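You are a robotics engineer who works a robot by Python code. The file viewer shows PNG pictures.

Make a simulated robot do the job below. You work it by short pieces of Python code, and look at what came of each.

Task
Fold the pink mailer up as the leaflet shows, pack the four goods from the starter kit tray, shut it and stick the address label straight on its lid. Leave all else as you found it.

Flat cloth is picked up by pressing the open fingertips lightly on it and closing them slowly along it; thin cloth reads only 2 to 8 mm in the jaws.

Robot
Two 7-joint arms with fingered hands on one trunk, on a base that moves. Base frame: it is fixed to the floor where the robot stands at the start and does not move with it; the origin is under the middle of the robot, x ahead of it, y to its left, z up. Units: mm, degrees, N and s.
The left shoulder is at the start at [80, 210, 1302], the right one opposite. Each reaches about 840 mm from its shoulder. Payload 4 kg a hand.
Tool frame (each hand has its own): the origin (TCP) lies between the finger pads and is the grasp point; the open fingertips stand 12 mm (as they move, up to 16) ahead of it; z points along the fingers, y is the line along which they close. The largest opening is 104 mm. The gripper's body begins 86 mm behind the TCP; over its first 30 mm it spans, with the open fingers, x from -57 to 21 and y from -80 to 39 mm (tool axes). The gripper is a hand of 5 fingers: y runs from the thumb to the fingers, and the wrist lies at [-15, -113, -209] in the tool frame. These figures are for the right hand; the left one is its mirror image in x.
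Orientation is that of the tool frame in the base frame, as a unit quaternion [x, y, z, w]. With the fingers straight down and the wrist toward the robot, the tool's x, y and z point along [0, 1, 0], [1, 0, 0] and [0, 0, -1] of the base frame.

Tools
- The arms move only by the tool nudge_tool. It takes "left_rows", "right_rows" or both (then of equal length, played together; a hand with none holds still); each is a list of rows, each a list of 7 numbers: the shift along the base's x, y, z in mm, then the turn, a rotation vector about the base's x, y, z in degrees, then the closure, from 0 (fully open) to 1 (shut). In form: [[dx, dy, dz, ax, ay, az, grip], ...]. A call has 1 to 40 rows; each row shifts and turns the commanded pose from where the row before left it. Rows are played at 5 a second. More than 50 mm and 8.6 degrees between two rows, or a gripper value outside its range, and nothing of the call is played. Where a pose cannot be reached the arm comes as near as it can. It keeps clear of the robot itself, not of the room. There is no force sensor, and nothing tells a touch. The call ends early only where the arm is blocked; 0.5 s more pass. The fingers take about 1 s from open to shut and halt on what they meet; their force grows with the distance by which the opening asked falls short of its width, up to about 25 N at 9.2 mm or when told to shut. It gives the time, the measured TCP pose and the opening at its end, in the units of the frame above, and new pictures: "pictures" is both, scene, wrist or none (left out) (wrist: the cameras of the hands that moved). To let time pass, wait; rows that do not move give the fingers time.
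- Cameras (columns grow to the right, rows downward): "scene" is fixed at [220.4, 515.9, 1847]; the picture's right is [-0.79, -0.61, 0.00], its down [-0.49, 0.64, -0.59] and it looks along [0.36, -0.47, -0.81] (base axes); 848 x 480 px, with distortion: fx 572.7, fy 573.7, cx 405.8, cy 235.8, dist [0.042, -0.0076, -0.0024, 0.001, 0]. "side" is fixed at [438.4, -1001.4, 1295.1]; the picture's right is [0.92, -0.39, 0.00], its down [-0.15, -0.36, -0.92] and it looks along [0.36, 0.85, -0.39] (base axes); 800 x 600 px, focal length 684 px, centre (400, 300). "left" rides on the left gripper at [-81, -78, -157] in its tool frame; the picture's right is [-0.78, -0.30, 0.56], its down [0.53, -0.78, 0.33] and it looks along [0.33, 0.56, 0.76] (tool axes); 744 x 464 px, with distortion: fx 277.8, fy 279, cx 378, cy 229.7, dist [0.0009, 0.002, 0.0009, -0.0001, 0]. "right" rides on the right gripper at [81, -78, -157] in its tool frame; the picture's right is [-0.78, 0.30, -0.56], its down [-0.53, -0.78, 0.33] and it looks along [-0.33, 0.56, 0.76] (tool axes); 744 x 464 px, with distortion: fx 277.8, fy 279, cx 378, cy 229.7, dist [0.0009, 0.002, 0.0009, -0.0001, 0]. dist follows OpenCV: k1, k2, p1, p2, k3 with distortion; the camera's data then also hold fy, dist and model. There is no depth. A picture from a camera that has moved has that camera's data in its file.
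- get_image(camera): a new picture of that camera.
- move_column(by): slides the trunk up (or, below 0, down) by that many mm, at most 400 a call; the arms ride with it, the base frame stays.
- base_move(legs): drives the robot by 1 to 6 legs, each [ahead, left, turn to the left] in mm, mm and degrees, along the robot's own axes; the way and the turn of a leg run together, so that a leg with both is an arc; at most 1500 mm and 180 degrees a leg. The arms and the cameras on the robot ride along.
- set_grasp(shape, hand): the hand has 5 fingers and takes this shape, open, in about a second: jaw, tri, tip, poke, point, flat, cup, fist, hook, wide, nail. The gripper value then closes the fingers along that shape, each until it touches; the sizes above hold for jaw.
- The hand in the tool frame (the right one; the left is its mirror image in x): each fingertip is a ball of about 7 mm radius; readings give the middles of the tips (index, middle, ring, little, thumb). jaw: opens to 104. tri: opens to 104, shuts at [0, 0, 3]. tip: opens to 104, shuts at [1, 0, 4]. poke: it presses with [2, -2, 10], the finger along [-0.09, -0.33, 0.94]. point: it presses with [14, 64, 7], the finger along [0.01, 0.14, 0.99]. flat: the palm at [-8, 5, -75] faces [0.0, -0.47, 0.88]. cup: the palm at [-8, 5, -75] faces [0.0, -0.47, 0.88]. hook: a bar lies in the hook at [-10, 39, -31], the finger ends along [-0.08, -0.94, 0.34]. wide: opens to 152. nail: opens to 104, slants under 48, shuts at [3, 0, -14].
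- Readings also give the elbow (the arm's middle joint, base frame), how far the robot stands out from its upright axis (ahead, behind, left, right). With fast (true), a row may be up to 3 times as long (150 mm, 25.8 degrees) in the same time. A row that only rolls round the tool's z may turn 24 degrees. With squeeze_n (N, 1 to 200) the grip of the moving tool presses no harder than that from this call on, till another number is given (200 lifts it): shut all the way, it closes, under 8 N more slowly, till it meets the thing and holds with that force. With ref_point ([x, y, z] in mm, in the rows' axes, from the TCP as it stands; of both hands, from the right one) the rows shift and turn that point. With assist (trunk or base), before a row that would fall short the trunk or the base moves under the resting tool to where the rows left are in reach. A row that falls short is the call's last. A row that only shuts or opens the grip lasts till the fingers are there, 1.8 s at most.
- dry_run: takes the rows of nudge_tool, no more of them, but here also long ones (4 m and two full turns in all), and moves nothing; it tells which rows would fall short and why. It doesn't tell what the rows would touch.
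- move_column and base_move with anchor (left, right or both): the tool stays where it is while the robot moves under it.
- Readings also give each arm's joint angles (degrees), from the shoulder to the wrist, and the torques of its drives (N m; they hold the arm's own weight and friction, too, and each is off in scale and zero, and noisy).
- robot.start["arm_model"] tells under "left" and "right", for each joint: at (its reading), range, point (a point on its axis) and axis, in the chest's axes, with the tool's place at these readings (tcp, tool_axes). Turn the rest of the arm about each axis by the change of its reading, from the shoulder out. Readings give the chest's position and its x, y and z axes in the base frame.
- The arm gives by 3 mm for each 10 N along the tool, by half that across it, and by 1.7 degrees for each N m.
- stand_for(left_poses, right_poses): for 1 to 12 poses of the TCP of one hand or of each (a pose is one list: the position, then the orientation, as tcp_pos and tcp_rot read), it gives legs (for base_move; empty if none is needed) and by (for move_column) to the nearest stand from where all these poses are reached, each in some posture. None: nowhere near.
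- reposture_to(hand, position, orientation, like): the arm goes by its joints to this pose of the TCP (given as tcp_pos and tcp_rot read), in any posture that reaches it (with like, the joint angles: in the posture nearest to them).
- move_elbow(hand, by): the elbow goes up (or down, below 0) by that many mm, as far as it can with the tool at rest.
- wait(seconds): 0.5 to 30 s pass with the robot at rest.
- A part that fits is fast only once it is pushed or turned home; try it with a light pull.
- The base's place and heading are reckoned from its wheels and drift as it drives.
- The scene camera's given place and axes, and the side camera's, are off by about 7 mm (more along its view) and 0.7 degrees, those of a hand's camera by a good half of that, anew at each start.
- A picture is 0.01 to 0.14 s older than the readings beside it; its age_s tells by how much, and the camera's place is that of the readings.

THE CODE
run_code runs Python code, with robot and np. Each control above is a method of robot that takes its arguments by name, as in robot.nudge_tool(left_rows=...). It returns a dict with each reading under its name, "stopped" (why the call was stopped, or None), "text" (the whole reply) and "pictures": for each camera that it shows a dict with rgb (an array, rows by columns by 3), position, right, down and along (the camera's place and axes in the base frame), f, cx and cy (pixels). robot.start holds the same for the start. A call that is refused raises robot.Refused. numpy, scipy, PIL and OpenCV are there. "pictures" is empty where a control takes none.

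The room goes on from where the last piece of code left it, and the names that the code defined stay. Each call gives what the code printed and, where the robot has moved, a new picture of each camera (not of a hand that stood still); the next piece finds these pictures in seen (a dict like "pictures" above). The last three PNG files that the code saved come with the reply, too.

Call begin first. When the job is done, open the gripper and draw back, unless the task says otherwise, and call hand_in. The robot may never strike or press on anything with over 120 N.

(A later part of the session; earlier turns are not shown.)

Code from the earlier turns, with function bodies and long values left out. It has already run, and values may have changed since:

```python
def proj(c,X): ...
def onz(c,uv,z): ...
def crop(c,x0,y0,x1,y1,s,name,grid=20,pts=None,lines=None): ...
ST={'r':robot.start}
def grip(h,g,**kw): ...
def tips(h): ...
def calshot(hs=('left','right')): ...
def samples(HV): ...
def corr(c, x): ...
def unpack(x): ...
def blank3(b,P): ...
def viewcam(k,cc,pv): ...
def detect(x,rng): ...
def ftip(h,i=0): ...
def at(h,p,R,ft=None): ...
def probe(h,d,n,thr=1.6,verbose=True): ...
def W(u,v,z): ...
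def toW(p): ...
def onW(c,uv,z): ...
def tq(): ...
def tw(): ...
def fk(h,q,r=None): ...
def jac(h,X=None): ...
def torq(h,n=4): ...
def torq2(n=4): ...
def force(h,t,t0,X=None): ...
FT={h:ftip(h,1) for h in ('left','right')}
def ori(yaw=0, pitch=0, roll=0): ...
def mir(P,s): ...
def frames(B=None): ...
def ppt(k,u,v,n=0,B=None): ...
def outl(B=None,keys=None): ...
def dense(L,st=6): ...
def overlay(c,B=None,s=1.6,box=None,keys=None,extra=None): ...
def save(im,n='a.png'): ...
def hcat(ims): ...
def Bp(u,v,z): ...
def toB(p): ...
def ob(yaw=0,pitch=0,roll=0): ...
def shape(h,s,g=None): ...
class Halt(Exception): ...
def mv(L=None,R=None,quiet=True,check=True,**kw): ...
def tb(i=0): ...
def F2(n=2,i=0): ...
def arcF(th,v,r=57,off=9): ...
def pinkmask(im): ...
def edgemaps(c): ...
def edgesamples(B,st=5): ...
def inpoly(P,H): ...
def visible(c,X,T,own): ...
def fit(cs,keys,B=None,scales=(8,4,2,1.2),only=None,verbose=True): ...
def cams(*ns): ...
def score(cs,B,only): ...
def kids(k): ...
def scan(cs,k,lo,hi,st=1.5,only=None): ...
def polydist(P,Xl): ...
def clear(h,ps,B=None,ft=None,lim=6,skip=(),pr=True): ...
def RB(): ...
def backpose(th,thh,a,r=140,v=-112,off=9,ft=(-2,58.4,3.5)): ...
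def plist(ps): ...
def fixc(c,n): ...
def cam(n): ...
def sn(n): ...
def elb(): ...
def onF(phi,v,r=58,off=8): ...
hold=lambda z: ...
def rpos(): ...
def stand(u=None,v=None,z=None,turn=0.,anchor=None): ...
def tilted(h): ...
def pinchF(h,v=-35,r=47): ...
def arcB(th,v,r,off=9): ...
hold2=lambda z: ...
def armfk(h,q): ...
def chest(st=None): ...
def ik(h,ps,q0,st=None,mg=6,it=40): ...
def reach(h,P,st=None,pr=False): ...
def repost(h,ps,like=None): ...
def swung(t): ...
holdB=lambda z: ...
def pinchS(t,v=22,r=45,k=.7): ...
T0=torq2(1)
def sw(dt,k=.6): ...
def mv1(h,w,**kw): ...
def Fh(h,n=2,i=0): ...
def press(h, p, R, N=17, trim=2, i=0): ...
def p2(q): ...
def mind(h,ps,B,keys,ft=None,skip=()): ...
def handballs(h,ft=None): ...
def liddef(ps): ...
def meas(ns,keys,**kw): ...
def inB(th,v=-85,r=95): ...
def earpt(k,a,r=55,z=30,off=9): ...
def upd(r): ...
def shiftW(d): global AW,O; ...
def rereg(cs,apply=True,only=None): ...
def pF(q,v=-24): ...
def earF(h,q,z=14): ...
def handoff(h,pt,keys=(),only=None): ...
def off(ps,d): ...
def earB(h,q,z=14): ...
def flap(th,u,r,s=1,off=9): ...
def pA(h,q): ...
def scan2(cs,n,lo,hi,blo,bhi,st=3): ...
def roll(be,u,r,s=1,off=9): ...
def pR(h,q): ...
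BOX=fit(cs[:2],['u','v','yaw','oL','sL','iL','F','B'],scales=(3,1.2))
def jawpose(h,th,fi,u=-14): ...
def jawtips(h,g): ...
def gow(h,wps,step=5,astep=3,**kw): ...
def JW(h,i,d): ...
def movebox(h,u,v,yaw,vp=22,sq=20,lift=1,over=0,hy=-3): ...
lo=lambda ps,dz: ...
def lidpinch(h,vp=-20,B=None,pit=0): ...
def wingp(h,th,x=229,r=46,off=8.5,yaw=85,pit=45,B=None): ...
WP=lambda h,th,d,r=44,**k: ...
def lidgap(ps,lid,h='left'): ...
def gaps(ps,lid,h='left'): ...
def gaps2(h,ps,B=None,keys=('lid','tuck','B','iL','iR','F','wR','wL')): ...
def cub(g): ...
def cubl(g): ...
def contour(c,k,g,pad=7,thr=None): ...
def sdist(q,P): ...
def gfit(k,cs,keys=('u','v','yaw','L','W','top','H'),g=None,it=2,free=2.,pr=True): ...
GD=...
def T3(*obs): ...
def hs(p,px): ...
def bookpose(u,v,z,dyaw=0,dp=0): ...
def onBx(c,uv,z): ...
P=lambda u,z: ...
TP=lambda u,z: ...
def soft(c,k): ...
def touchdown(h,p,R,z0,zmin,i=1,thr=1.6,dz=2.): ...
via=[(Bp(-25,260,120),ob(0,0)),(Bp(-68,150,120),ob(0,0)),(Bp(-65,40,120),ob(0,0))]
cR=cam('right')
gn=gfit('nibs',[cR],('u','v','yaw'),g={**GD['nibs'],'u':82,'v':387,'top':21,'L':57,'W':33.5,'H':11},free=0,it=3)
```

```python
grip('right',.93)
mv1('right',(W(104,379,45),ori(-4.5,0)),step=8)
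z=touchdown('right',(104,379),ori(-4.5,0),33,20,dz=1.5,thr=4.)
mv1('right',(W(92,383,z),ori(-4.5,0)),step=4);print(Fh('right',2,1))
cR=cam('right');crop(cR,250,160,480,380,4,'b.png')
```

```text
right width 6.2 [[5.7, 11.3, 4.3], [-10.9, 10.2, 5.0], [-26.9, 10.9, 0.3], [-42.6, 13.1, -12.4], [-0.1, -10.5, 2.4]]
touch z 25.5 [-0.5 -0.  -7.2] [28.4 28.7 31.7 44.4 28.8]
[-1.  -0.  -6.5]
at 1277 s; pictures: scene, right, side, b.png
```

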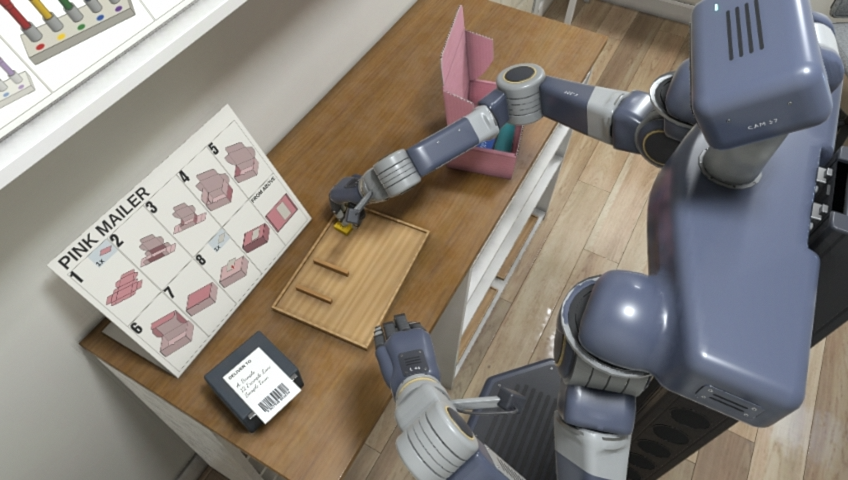

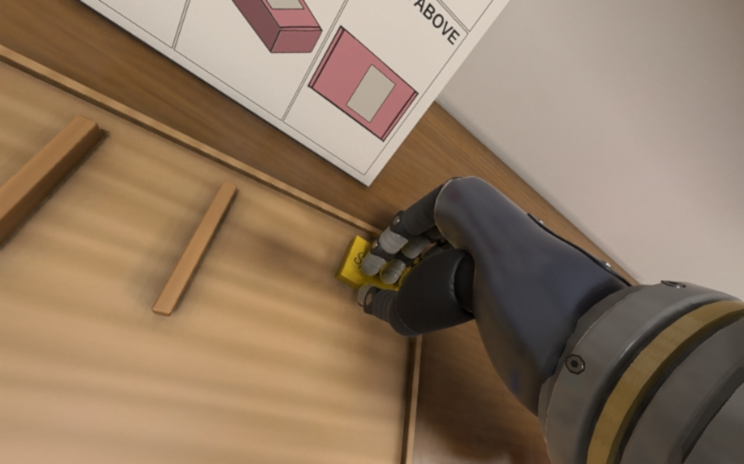

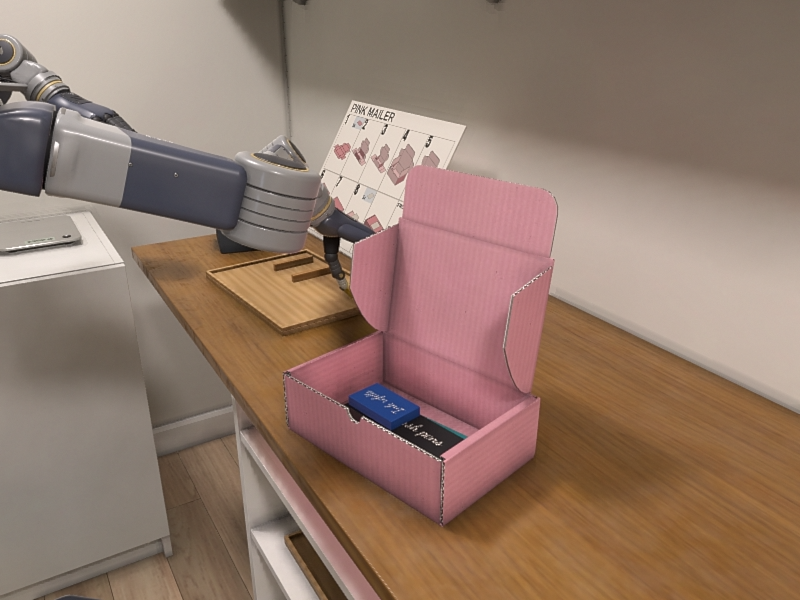

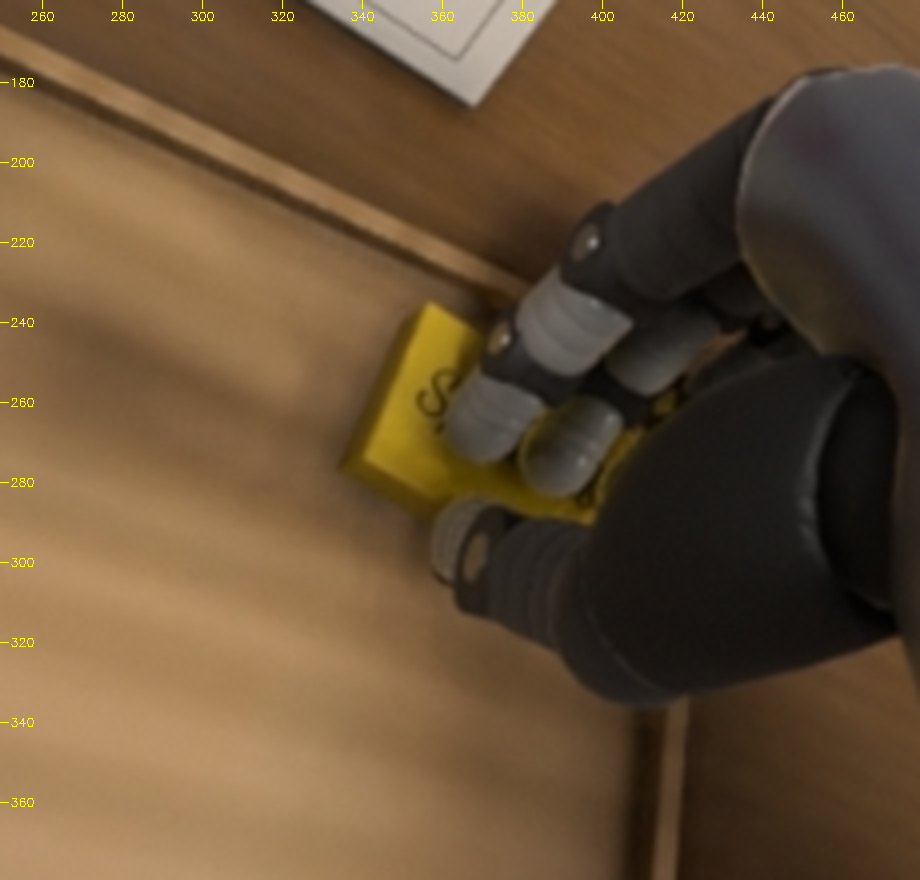

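```python
mv1('right',(W(92,383,75),ori(-4.5,0)),step=8)
shape('right','point')
print(FT)
mv1('right',at('right',W(128,354,50),ori(-10,0)),step=10)
cR=cam('right')
gn=gfit('nibs',[cR],('u','v','yaw'),g={**gn},free=0,it=3)
crop(cR,280,120,500,330,4,'b.png',lines=cubl(gn));print(toW(tips('right')).round(1));elb()
```

```text
right point 0.0 [[13.7, 62.4, 0.5], [-10.1, -7.3, -58.4], [-26.0, -10.2, -62.2], [-37.3, -10.1, -66.7], [17.6, 31.8, -27.2]]
{'left': array([-6.3, 58. ,  2.9]), 'right': array([13.7, 62.4,  0.5])}
nibs {'u': 106.3, 'v': 376.7, 'yaw': -5.3} res 0.34 
[[129.4 352.   53.6]
 [ 56.6 341.1 112.6]
 [ 50.9 326.  116.4]
 [ 48.9 314.8 120.9]
 [100.  361.3  81.4]]
elbows W [-523.5  797.5  158.8] [-148.5   70.8  270.4] q [106.  51. -58. 125. 106. -95. -35.] [ 18.  74. -90.  83.  37. -80.  81.]
at 1285 s; pictures: scene, right, side, b.png
```

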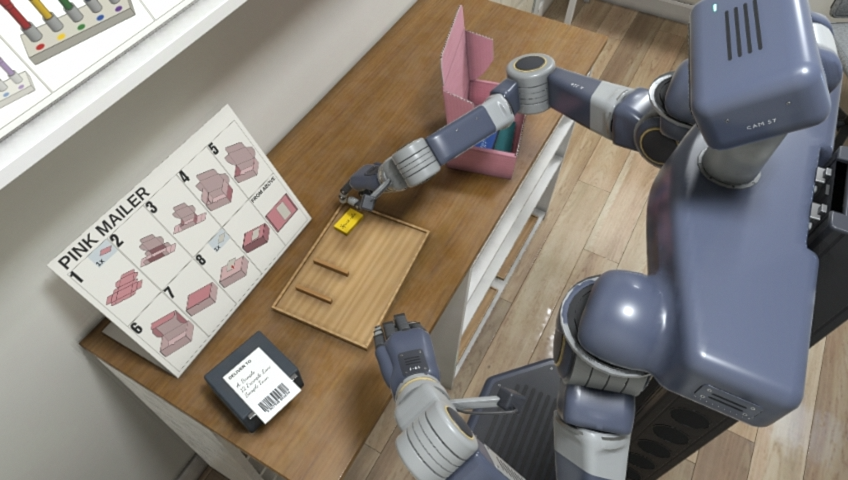

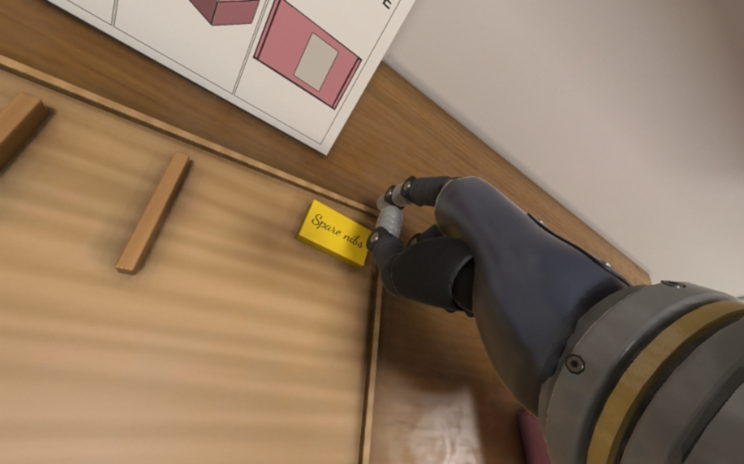

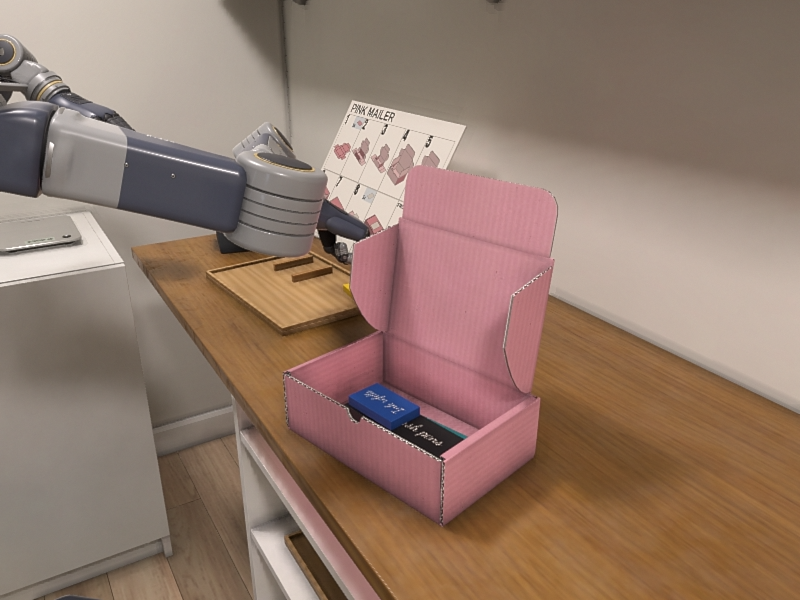

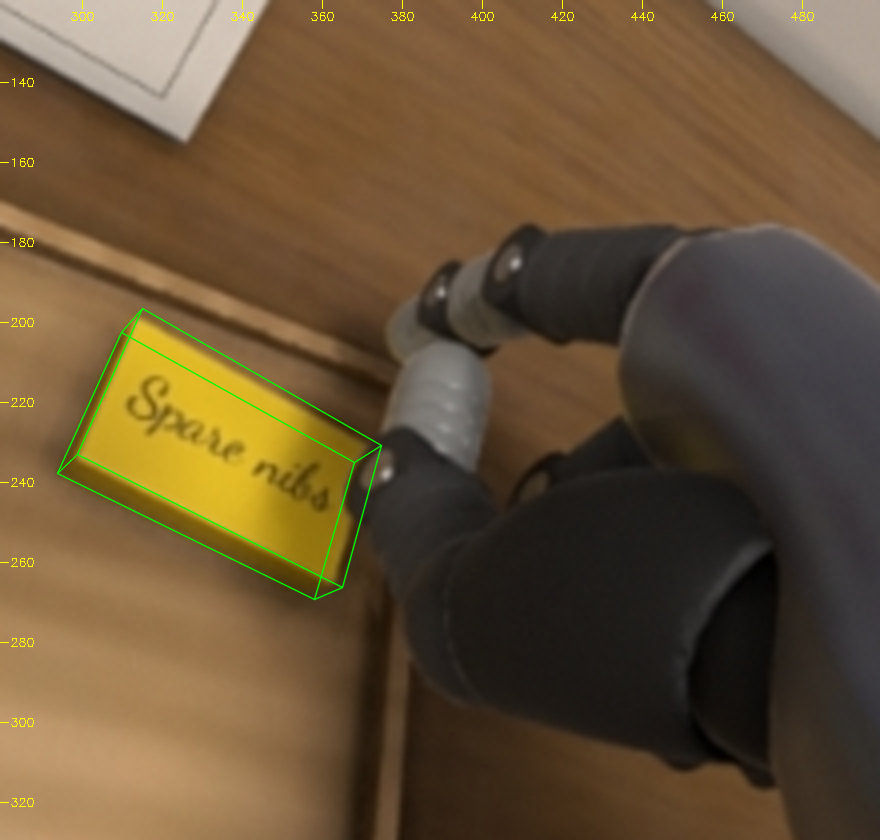

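```python
z=20
print('rim in',[onW(cR,uv,z).round(1) for uv in [(290,179),(330,196),(372,215.5)]])
print('nibs',[onW(cR,uv,21).round(1) for uv in [(315,198),(374,231.5),(299,233),(363,265)]])
print(proj(cR,tips('right')[:1]))
def tipdown(h,p,R,z0,zmin,thr=1.8,dz=2.,i=0):
    mv1(h,at(h,W(p[0],p[1],z0),R),step=6);T0[h]=torq(h,2);z=z0
    while z>zmin:
        z-=dz;mv1(h,at(h,W(p[0],p[1],z),R),step=3,check=False);F=Fh(h,2,i)
        if F[2]<-thr: break
    print('touch z',z,F,toW(tips(h))[i].round(1));return z
```

```text
rim in [array([130.9, 425.2,  20. ]), array([132.9, 392.3,  20. ]), array([133.9, 351.9,  20. ])]
nibs [array([124.5, 403.4,  21. ]), array([119.4, 347.7,  21. ]), array([ 92.3, 406.6,  21. ]), array([ 87.4, 351.9,  21. ])]
[[394.5 204. ]]
at 1285 s; pictures: none, as the robot has not moved
```

```python
print(onW(cR,(385,203),53.6),onW(cR,(388,203),53.6))
mv1('right',at('right',W(126,354,32),ori(-10,0)),step=6)
cR=cam('right')
crop(cR,330,170,430,270,9,'b.png',pts=tips('right')[:1]);print(toW(tips('right'))[0])
```

```text
[126.  360.4  53.6] [127.3 357.8  53.6]
[129.4 351.8  32.7]
at 1289 s; pictures: scene, right, side, b.png
```

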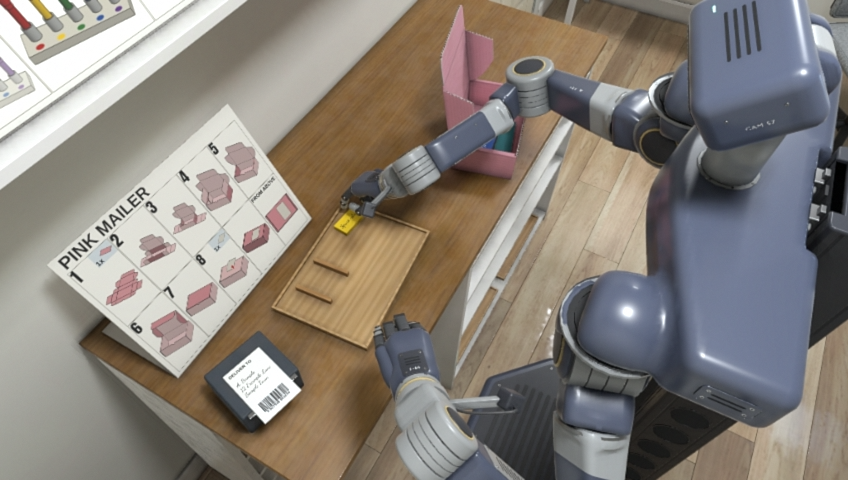

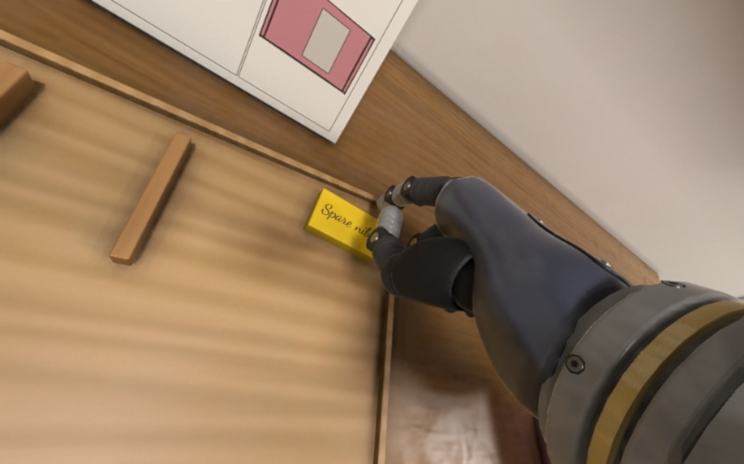

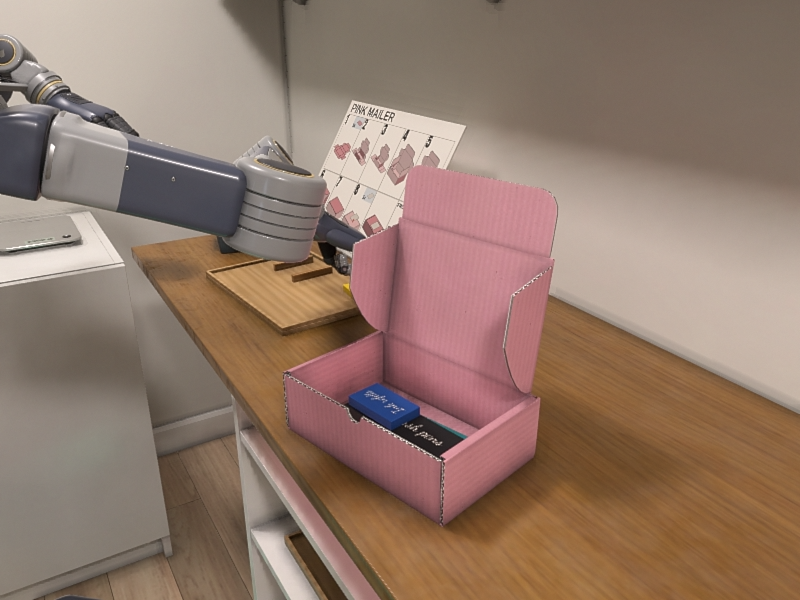

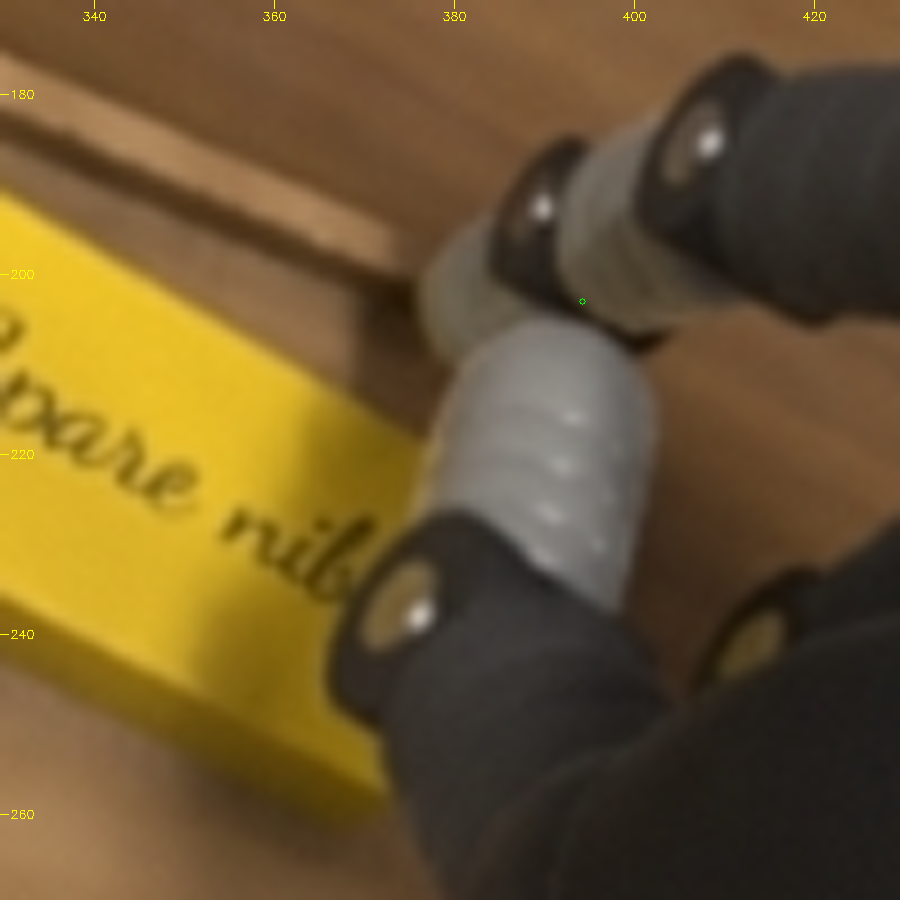

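```python
z=tipdown('right',(125.5,354),ori(-10,0),30,17)
cR=cam('right')
crop(cR,330,170,430,270,9,'b.png',pts=tips('right')[:1]);print(toW(tips('right'))[0])
```

```text
touch z 16.0 [-0.2  0.   0. ] [128.1 351.5  18.8]
[128.1 351.5  18.8]
at 1304 s; pictures: scene, right, side, b.png
```

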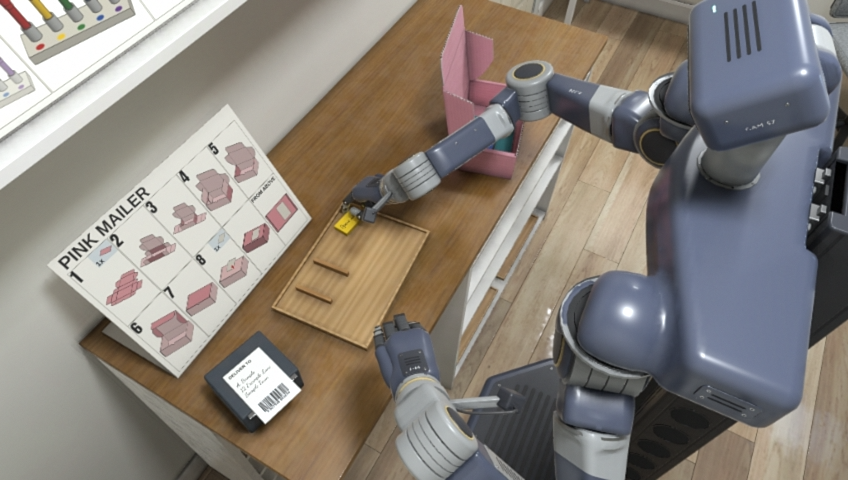

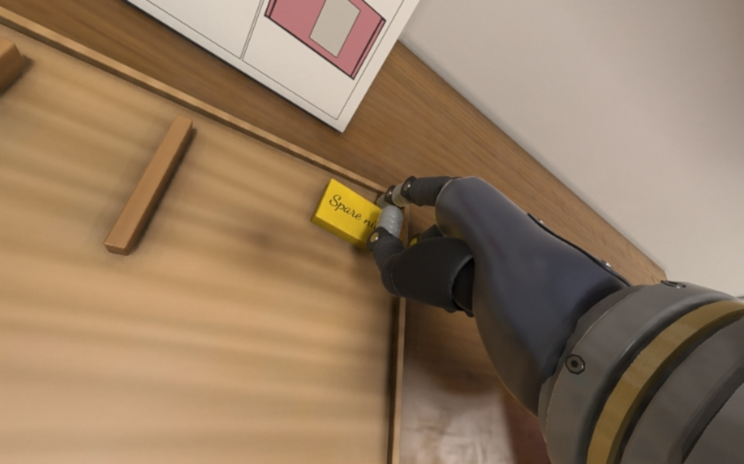

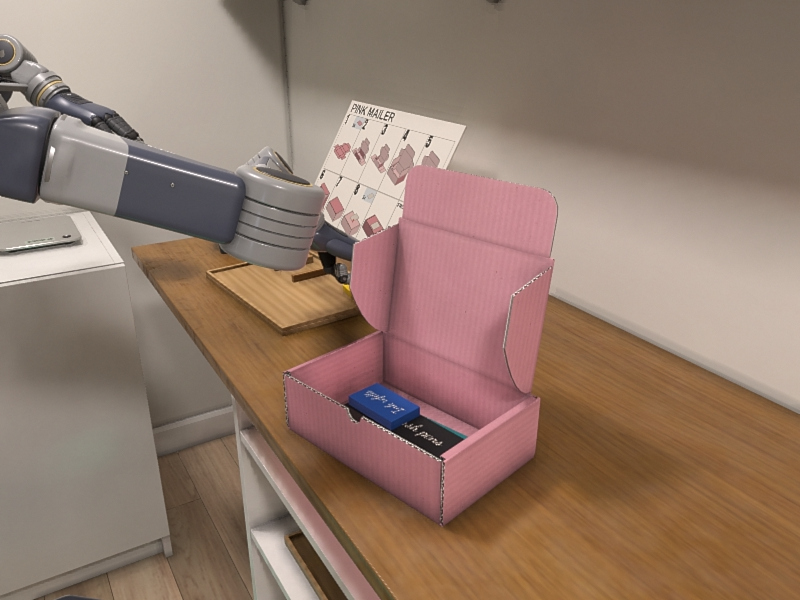

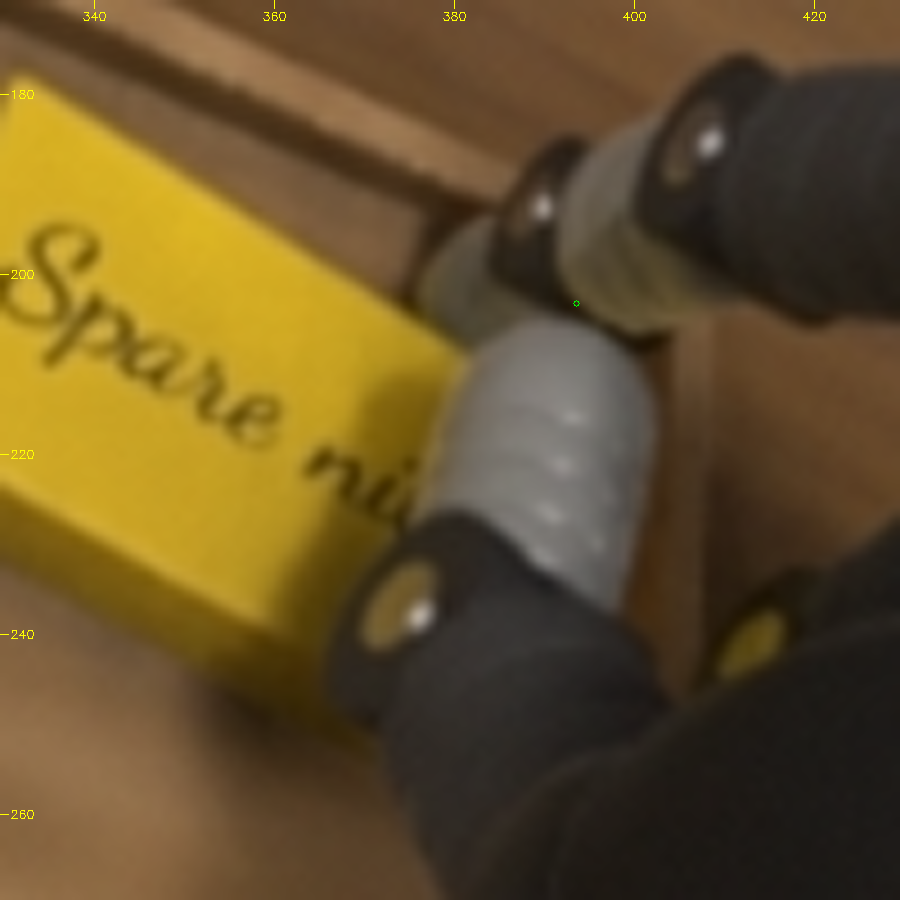

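```python
R_=ori(-10,0)
mv1('right',[at('right',W(u,v,16.5),R_) for u,v in [(119,356),(121,366),(121,376),(96,380)]],step=4)
print(Fh('right',2,0))
mv1('right',[at('right',W(u,v,z),R_) for u,v,z in [(100,380,17),(100,380,70)]],step=8)
shape('right','jaw',.52)
mv1('right',(W(82,380,52),ori(-10,0)),step=12)
cR=cam('right')
gn=gfit('nibs',[cR],('u','v','yaw'),g={**gn,'u':75,'v':380},free=0,it=4)
crop(cR,250,160,480,380,4,'b.png',lines=cubl(gn));print(toW(tips('right')).round(1))
```

```text
[-0.2 -0.1 -0. ]
right jaw 50.0 [[6.1, 31.4, 3.7], [-10.7, 31.5, 3.9], [-26.9, 32.4, 0.2], [-41.2, 34.0, -11.4], [0.5, -33.2, 2.4]]
nibs {'u': 75.8, 'v': 382.7, 'yaw': -5.5} res 0.62 
[[117.  379.   50.7]
 [114.  362.5  50.5]
 [112.  346.4  54.2]
 [111.  332.   65.8]
 [ 52.4 385.2  52.2]]
at 1318 s; pictures: scene, right, side, b.png
```

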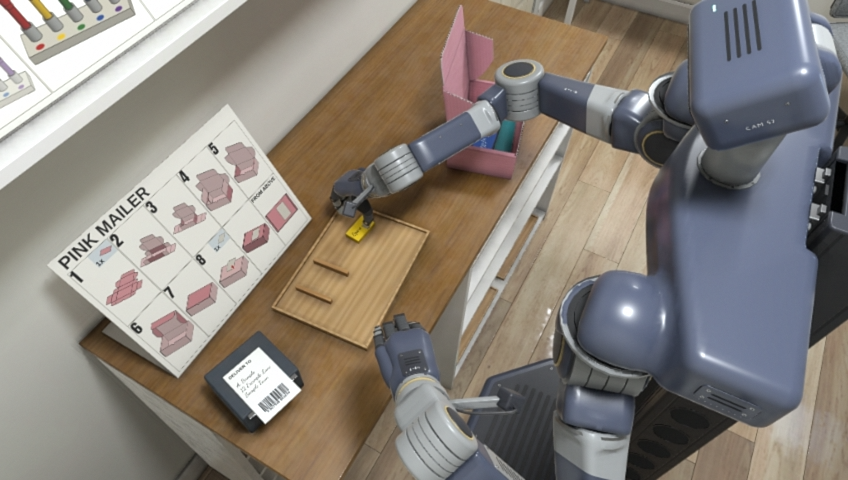

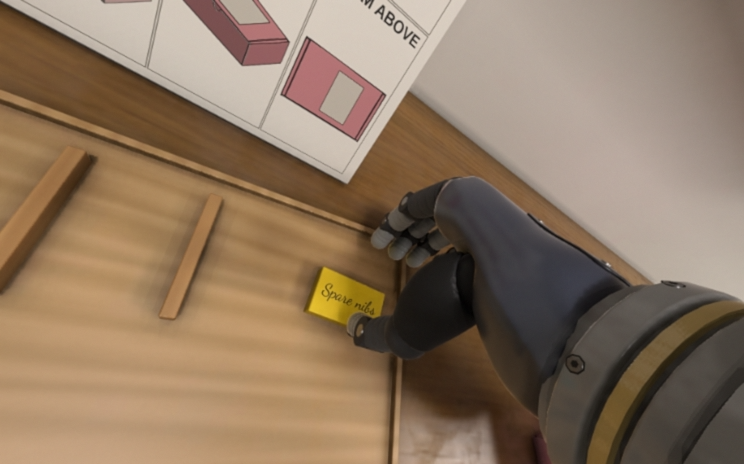

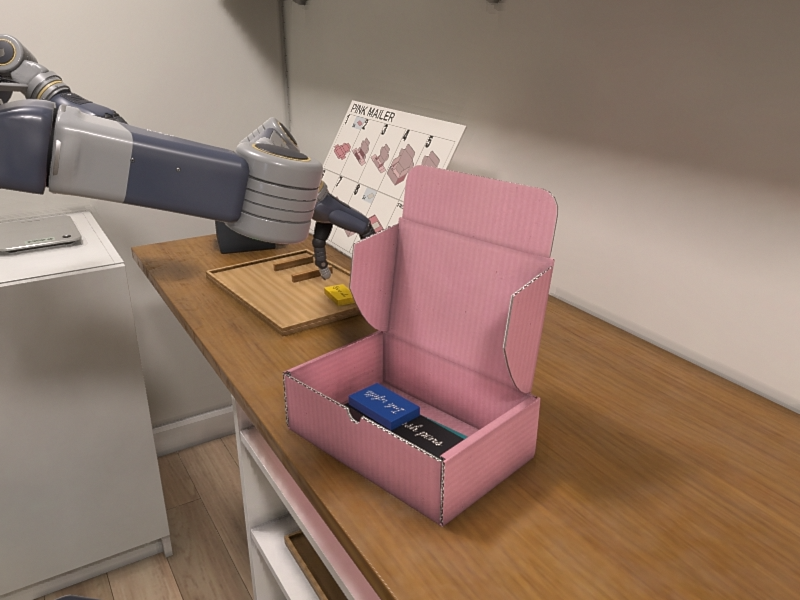

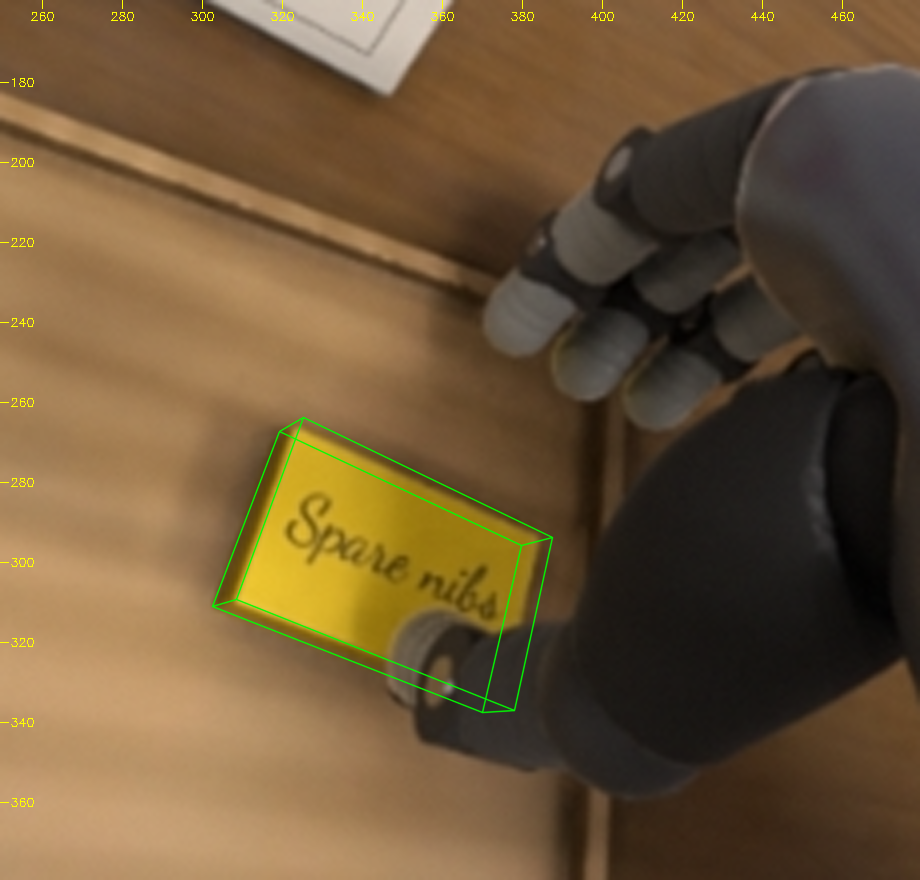

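```python
R_=ori(-5.5,0)
mv1('right',(W(74.5,385,40),R_),step=8)
z=touchdown('right',(74.5,385),R_,24,10)
mv1('right',(W(74.5,385,z+1.5),R_),step=3,check=False)
grip('right',.88,squeeze_n=12)
mv1('right',(W(74.5,385,z+32),R_),step=5)
r=ST['r'];print(r['right_width'],toW(tips('right')).round(1))
cS,cR=cams('side','right')
crop(cS,280,230,380,330,7,'a.png');crop(cR,280,160,480,380,4,'b.png')
```

```text
touch z 14.0 [ 0.2  0.1 -5.6] [15.4 15.2 18.8 30.4 15.8]
right width 25.6 [[6.2, 19.7, 5.4], [-10.7, 20.5, 4.8], [-26.4, 17.8, 1.3], [-42.4, 18.7, -11.9], [1.2, -25.7, 4.2]]
27.4 [[ 99.4 386.5  45.2]
 [ 96.1 371.   45.1]
 [ 93.  354.2  47.6]
 [ 88.4 339.6  61.1]
 [ 52.9 386.9  46.1]]
at 1335 s; pictures: scene, right, side, a.png, b.png
```

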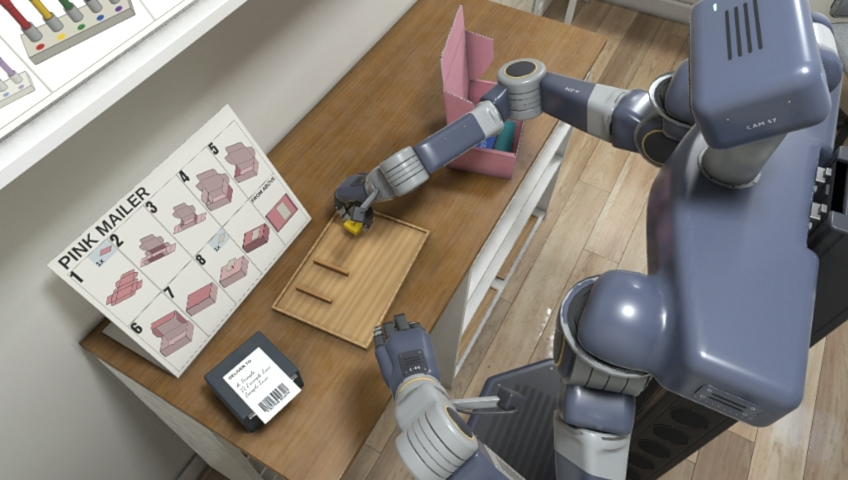

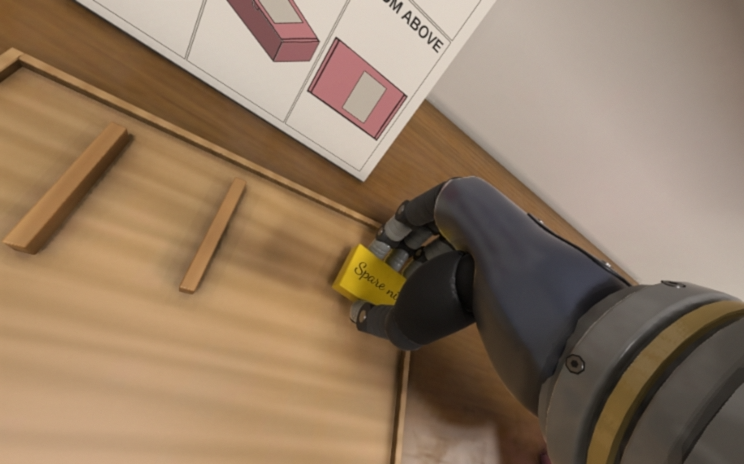

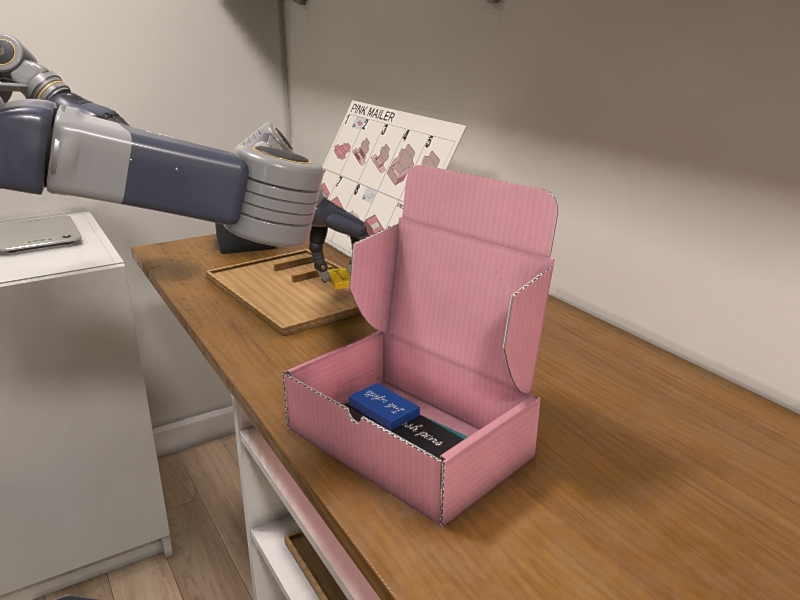

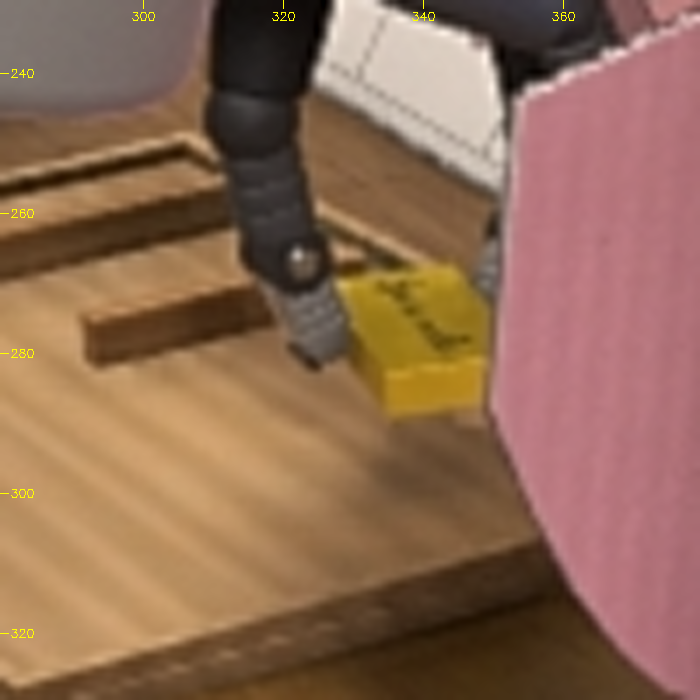

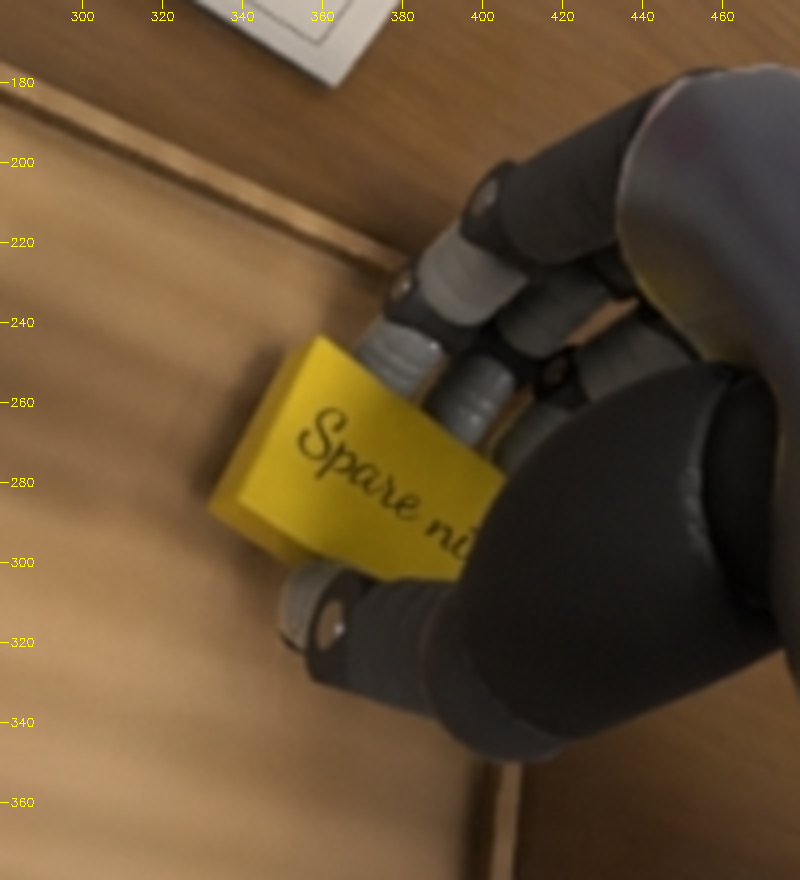

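```python
mv1('right',(W(74.5,385,120),R_),step=12)
mv1('right',[(W(0,330,120),ori(0,0))]+via,step=15)
tg=Bp(3,-40,0)
for z in (120,80,45,30): clear('right',(Bp(1,-28,z+4),ob(0,0)),BOX,lim=15)
mv1('right',[(Bp(-50,-25,120),ob(0,0)),(Bp(-5,-30,120),ob(0,0)),(Bp(-3,-34,80),ob(0,0)),(tg+[0,0,48],ob(0,0))],step=10)
cS,cR=cams('side','right')
crop(cS,270,300,550,520,3,'a.png');crop(cR,200,120,520,420,3,'b.png')
print(ST['r']['right_width'],toB(tips('right')).round(1))
```

```text
right clear
right clear
right clear
right B/middleM:15
27.6 [[ 26.5 -37.   46.1]
 [ 24.9 -54.2  48.5]
 [ 25.4 -70.9  50.9]
 [ 20.8 -85.7  62.6]
 [-18.7 -43.7  47.8]]
at 1352 s; pictures: scene, right, side, a.png, b.png
```

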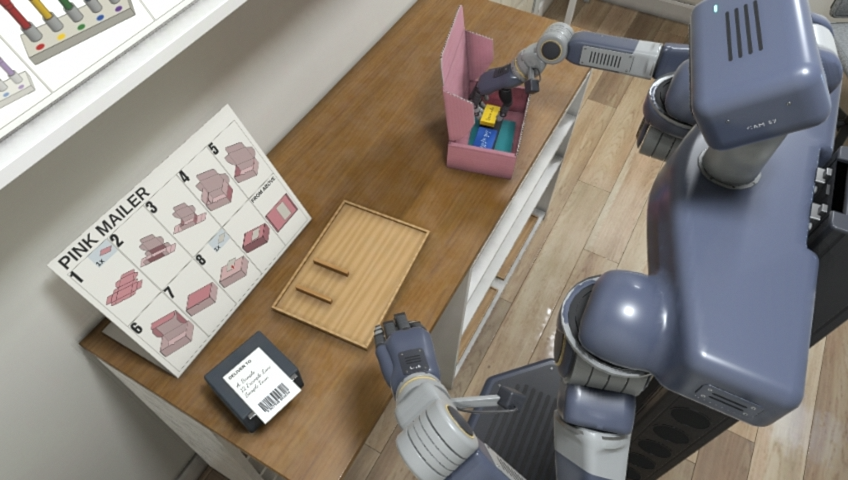

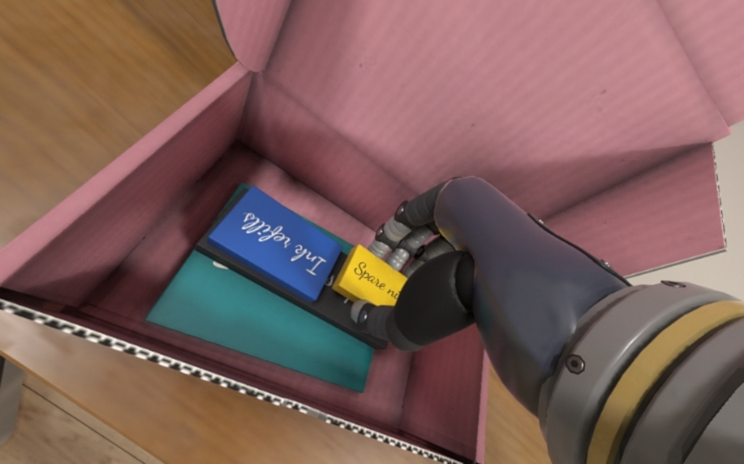

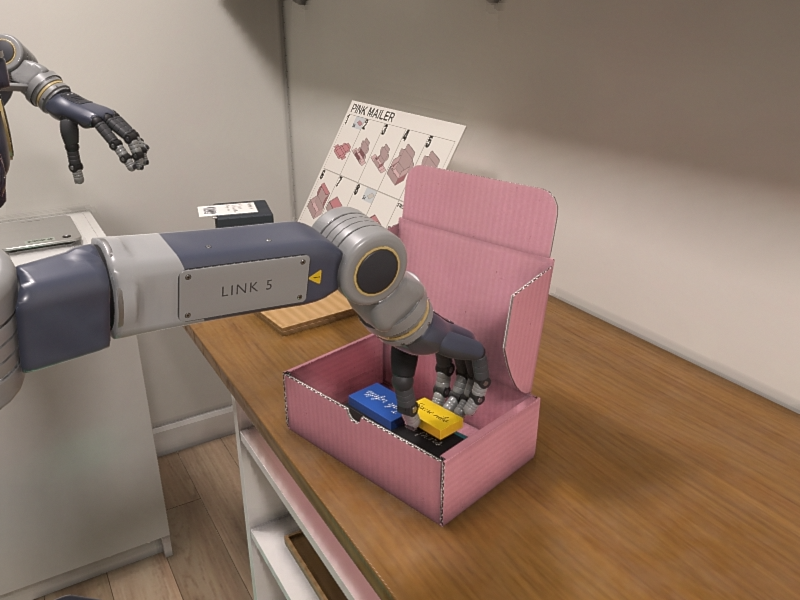

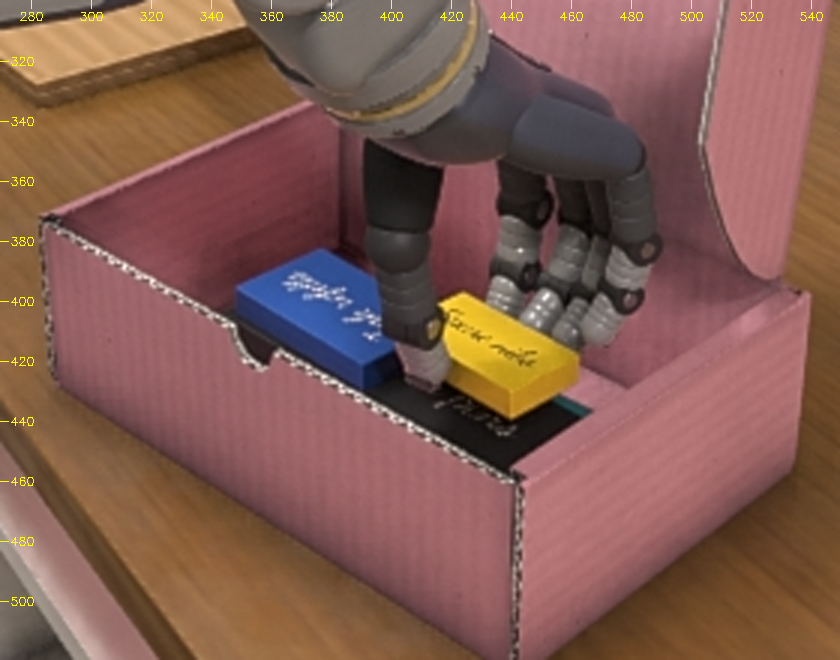

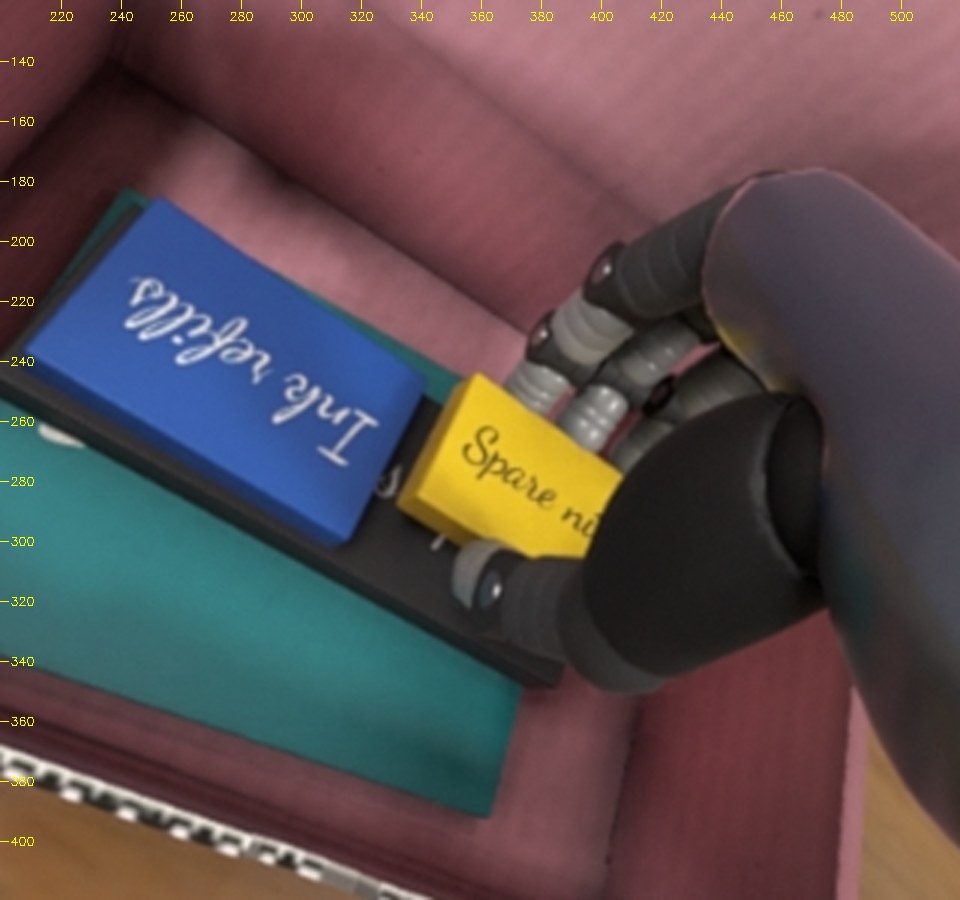

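```python
f=lambda uv,z: toB(onz(cR,uv,W(0,0,z)[2])).round(1)
print('ink',[f(uv,32) for uv in [(341.5,245),(318,297),(208,235),(253,185)]])
print('pens',[f(uv,20) for uv in [(387,345),(300,302),(345,252)]])
print('nibs',[f(uv,50) for uv in [(359,244),(339,284)]])
tg2=Bp(1,-42,0);p=toW(tg2)
z=touchdown('right',p[:2],ob(0,0),39,26,dz=1.5)
```

```text
ink [array([ 22.6, -10.1,  32. ]), array([-17.1, -10.1,  32. ]), array([-15.4,  60.5,  32. ]), array([25.3, 58.2, 32. ])]
pens [array([-20.6, -76.3,  20. ]), array([-21.6,  -4.2,  20. ]), array([ 25.7, -18.5,  20. ])]
nibs [array([ 20.2, -15.1,  50. ]), array([-10.2, -13. ,  50. ])]
touch z 31.5 [ 0.3  0.1 -2.6] [29.7 32.3 35.5 47.8 32.7]
at 1364 s; pictures: scene, right, side
```

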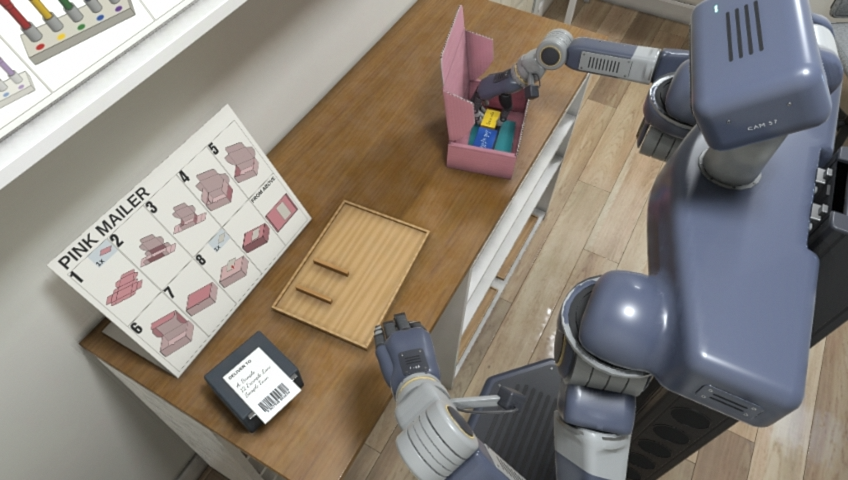

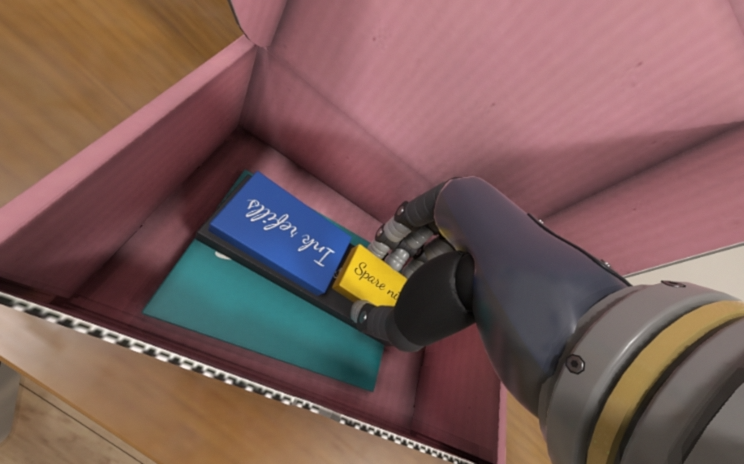

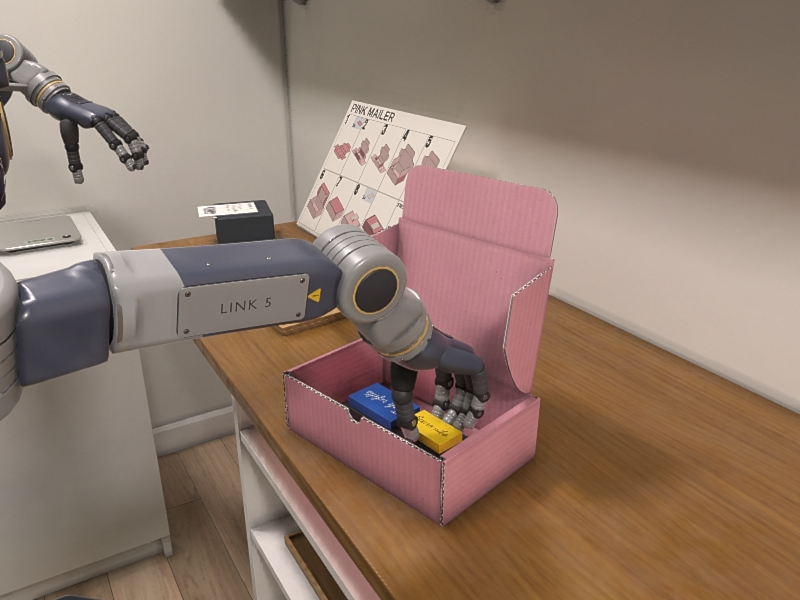

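```python
grip('right',.55,squeeze_n=200)
mv1('right',[(tg2+[0,0,55],ob(0,0))],step=6)
mv1('right',[(Bp(-3,-30,85),ob(0,0)),(Bp(-10,-25,125),ob(0,0)),(Bp(-70,-25,150),ob(0,0))],step=15)
cS,cR=cams('side','right')
crop(cS,270,150,580,530,2.5,'a.png');crop(cR,150,0,520,330,3,'b.png')
```

```text
right width 47.1 [[6.0, 30.3, 3.5], [-11.3, 29.8, 4.6], [-26.5, 30.7, 0.6], [-43.1, 33.6, -12.2], [-0.1, -32.9, 3.5]]
at 1372 s; pictures: scene, right, side, a.png, b.png
```

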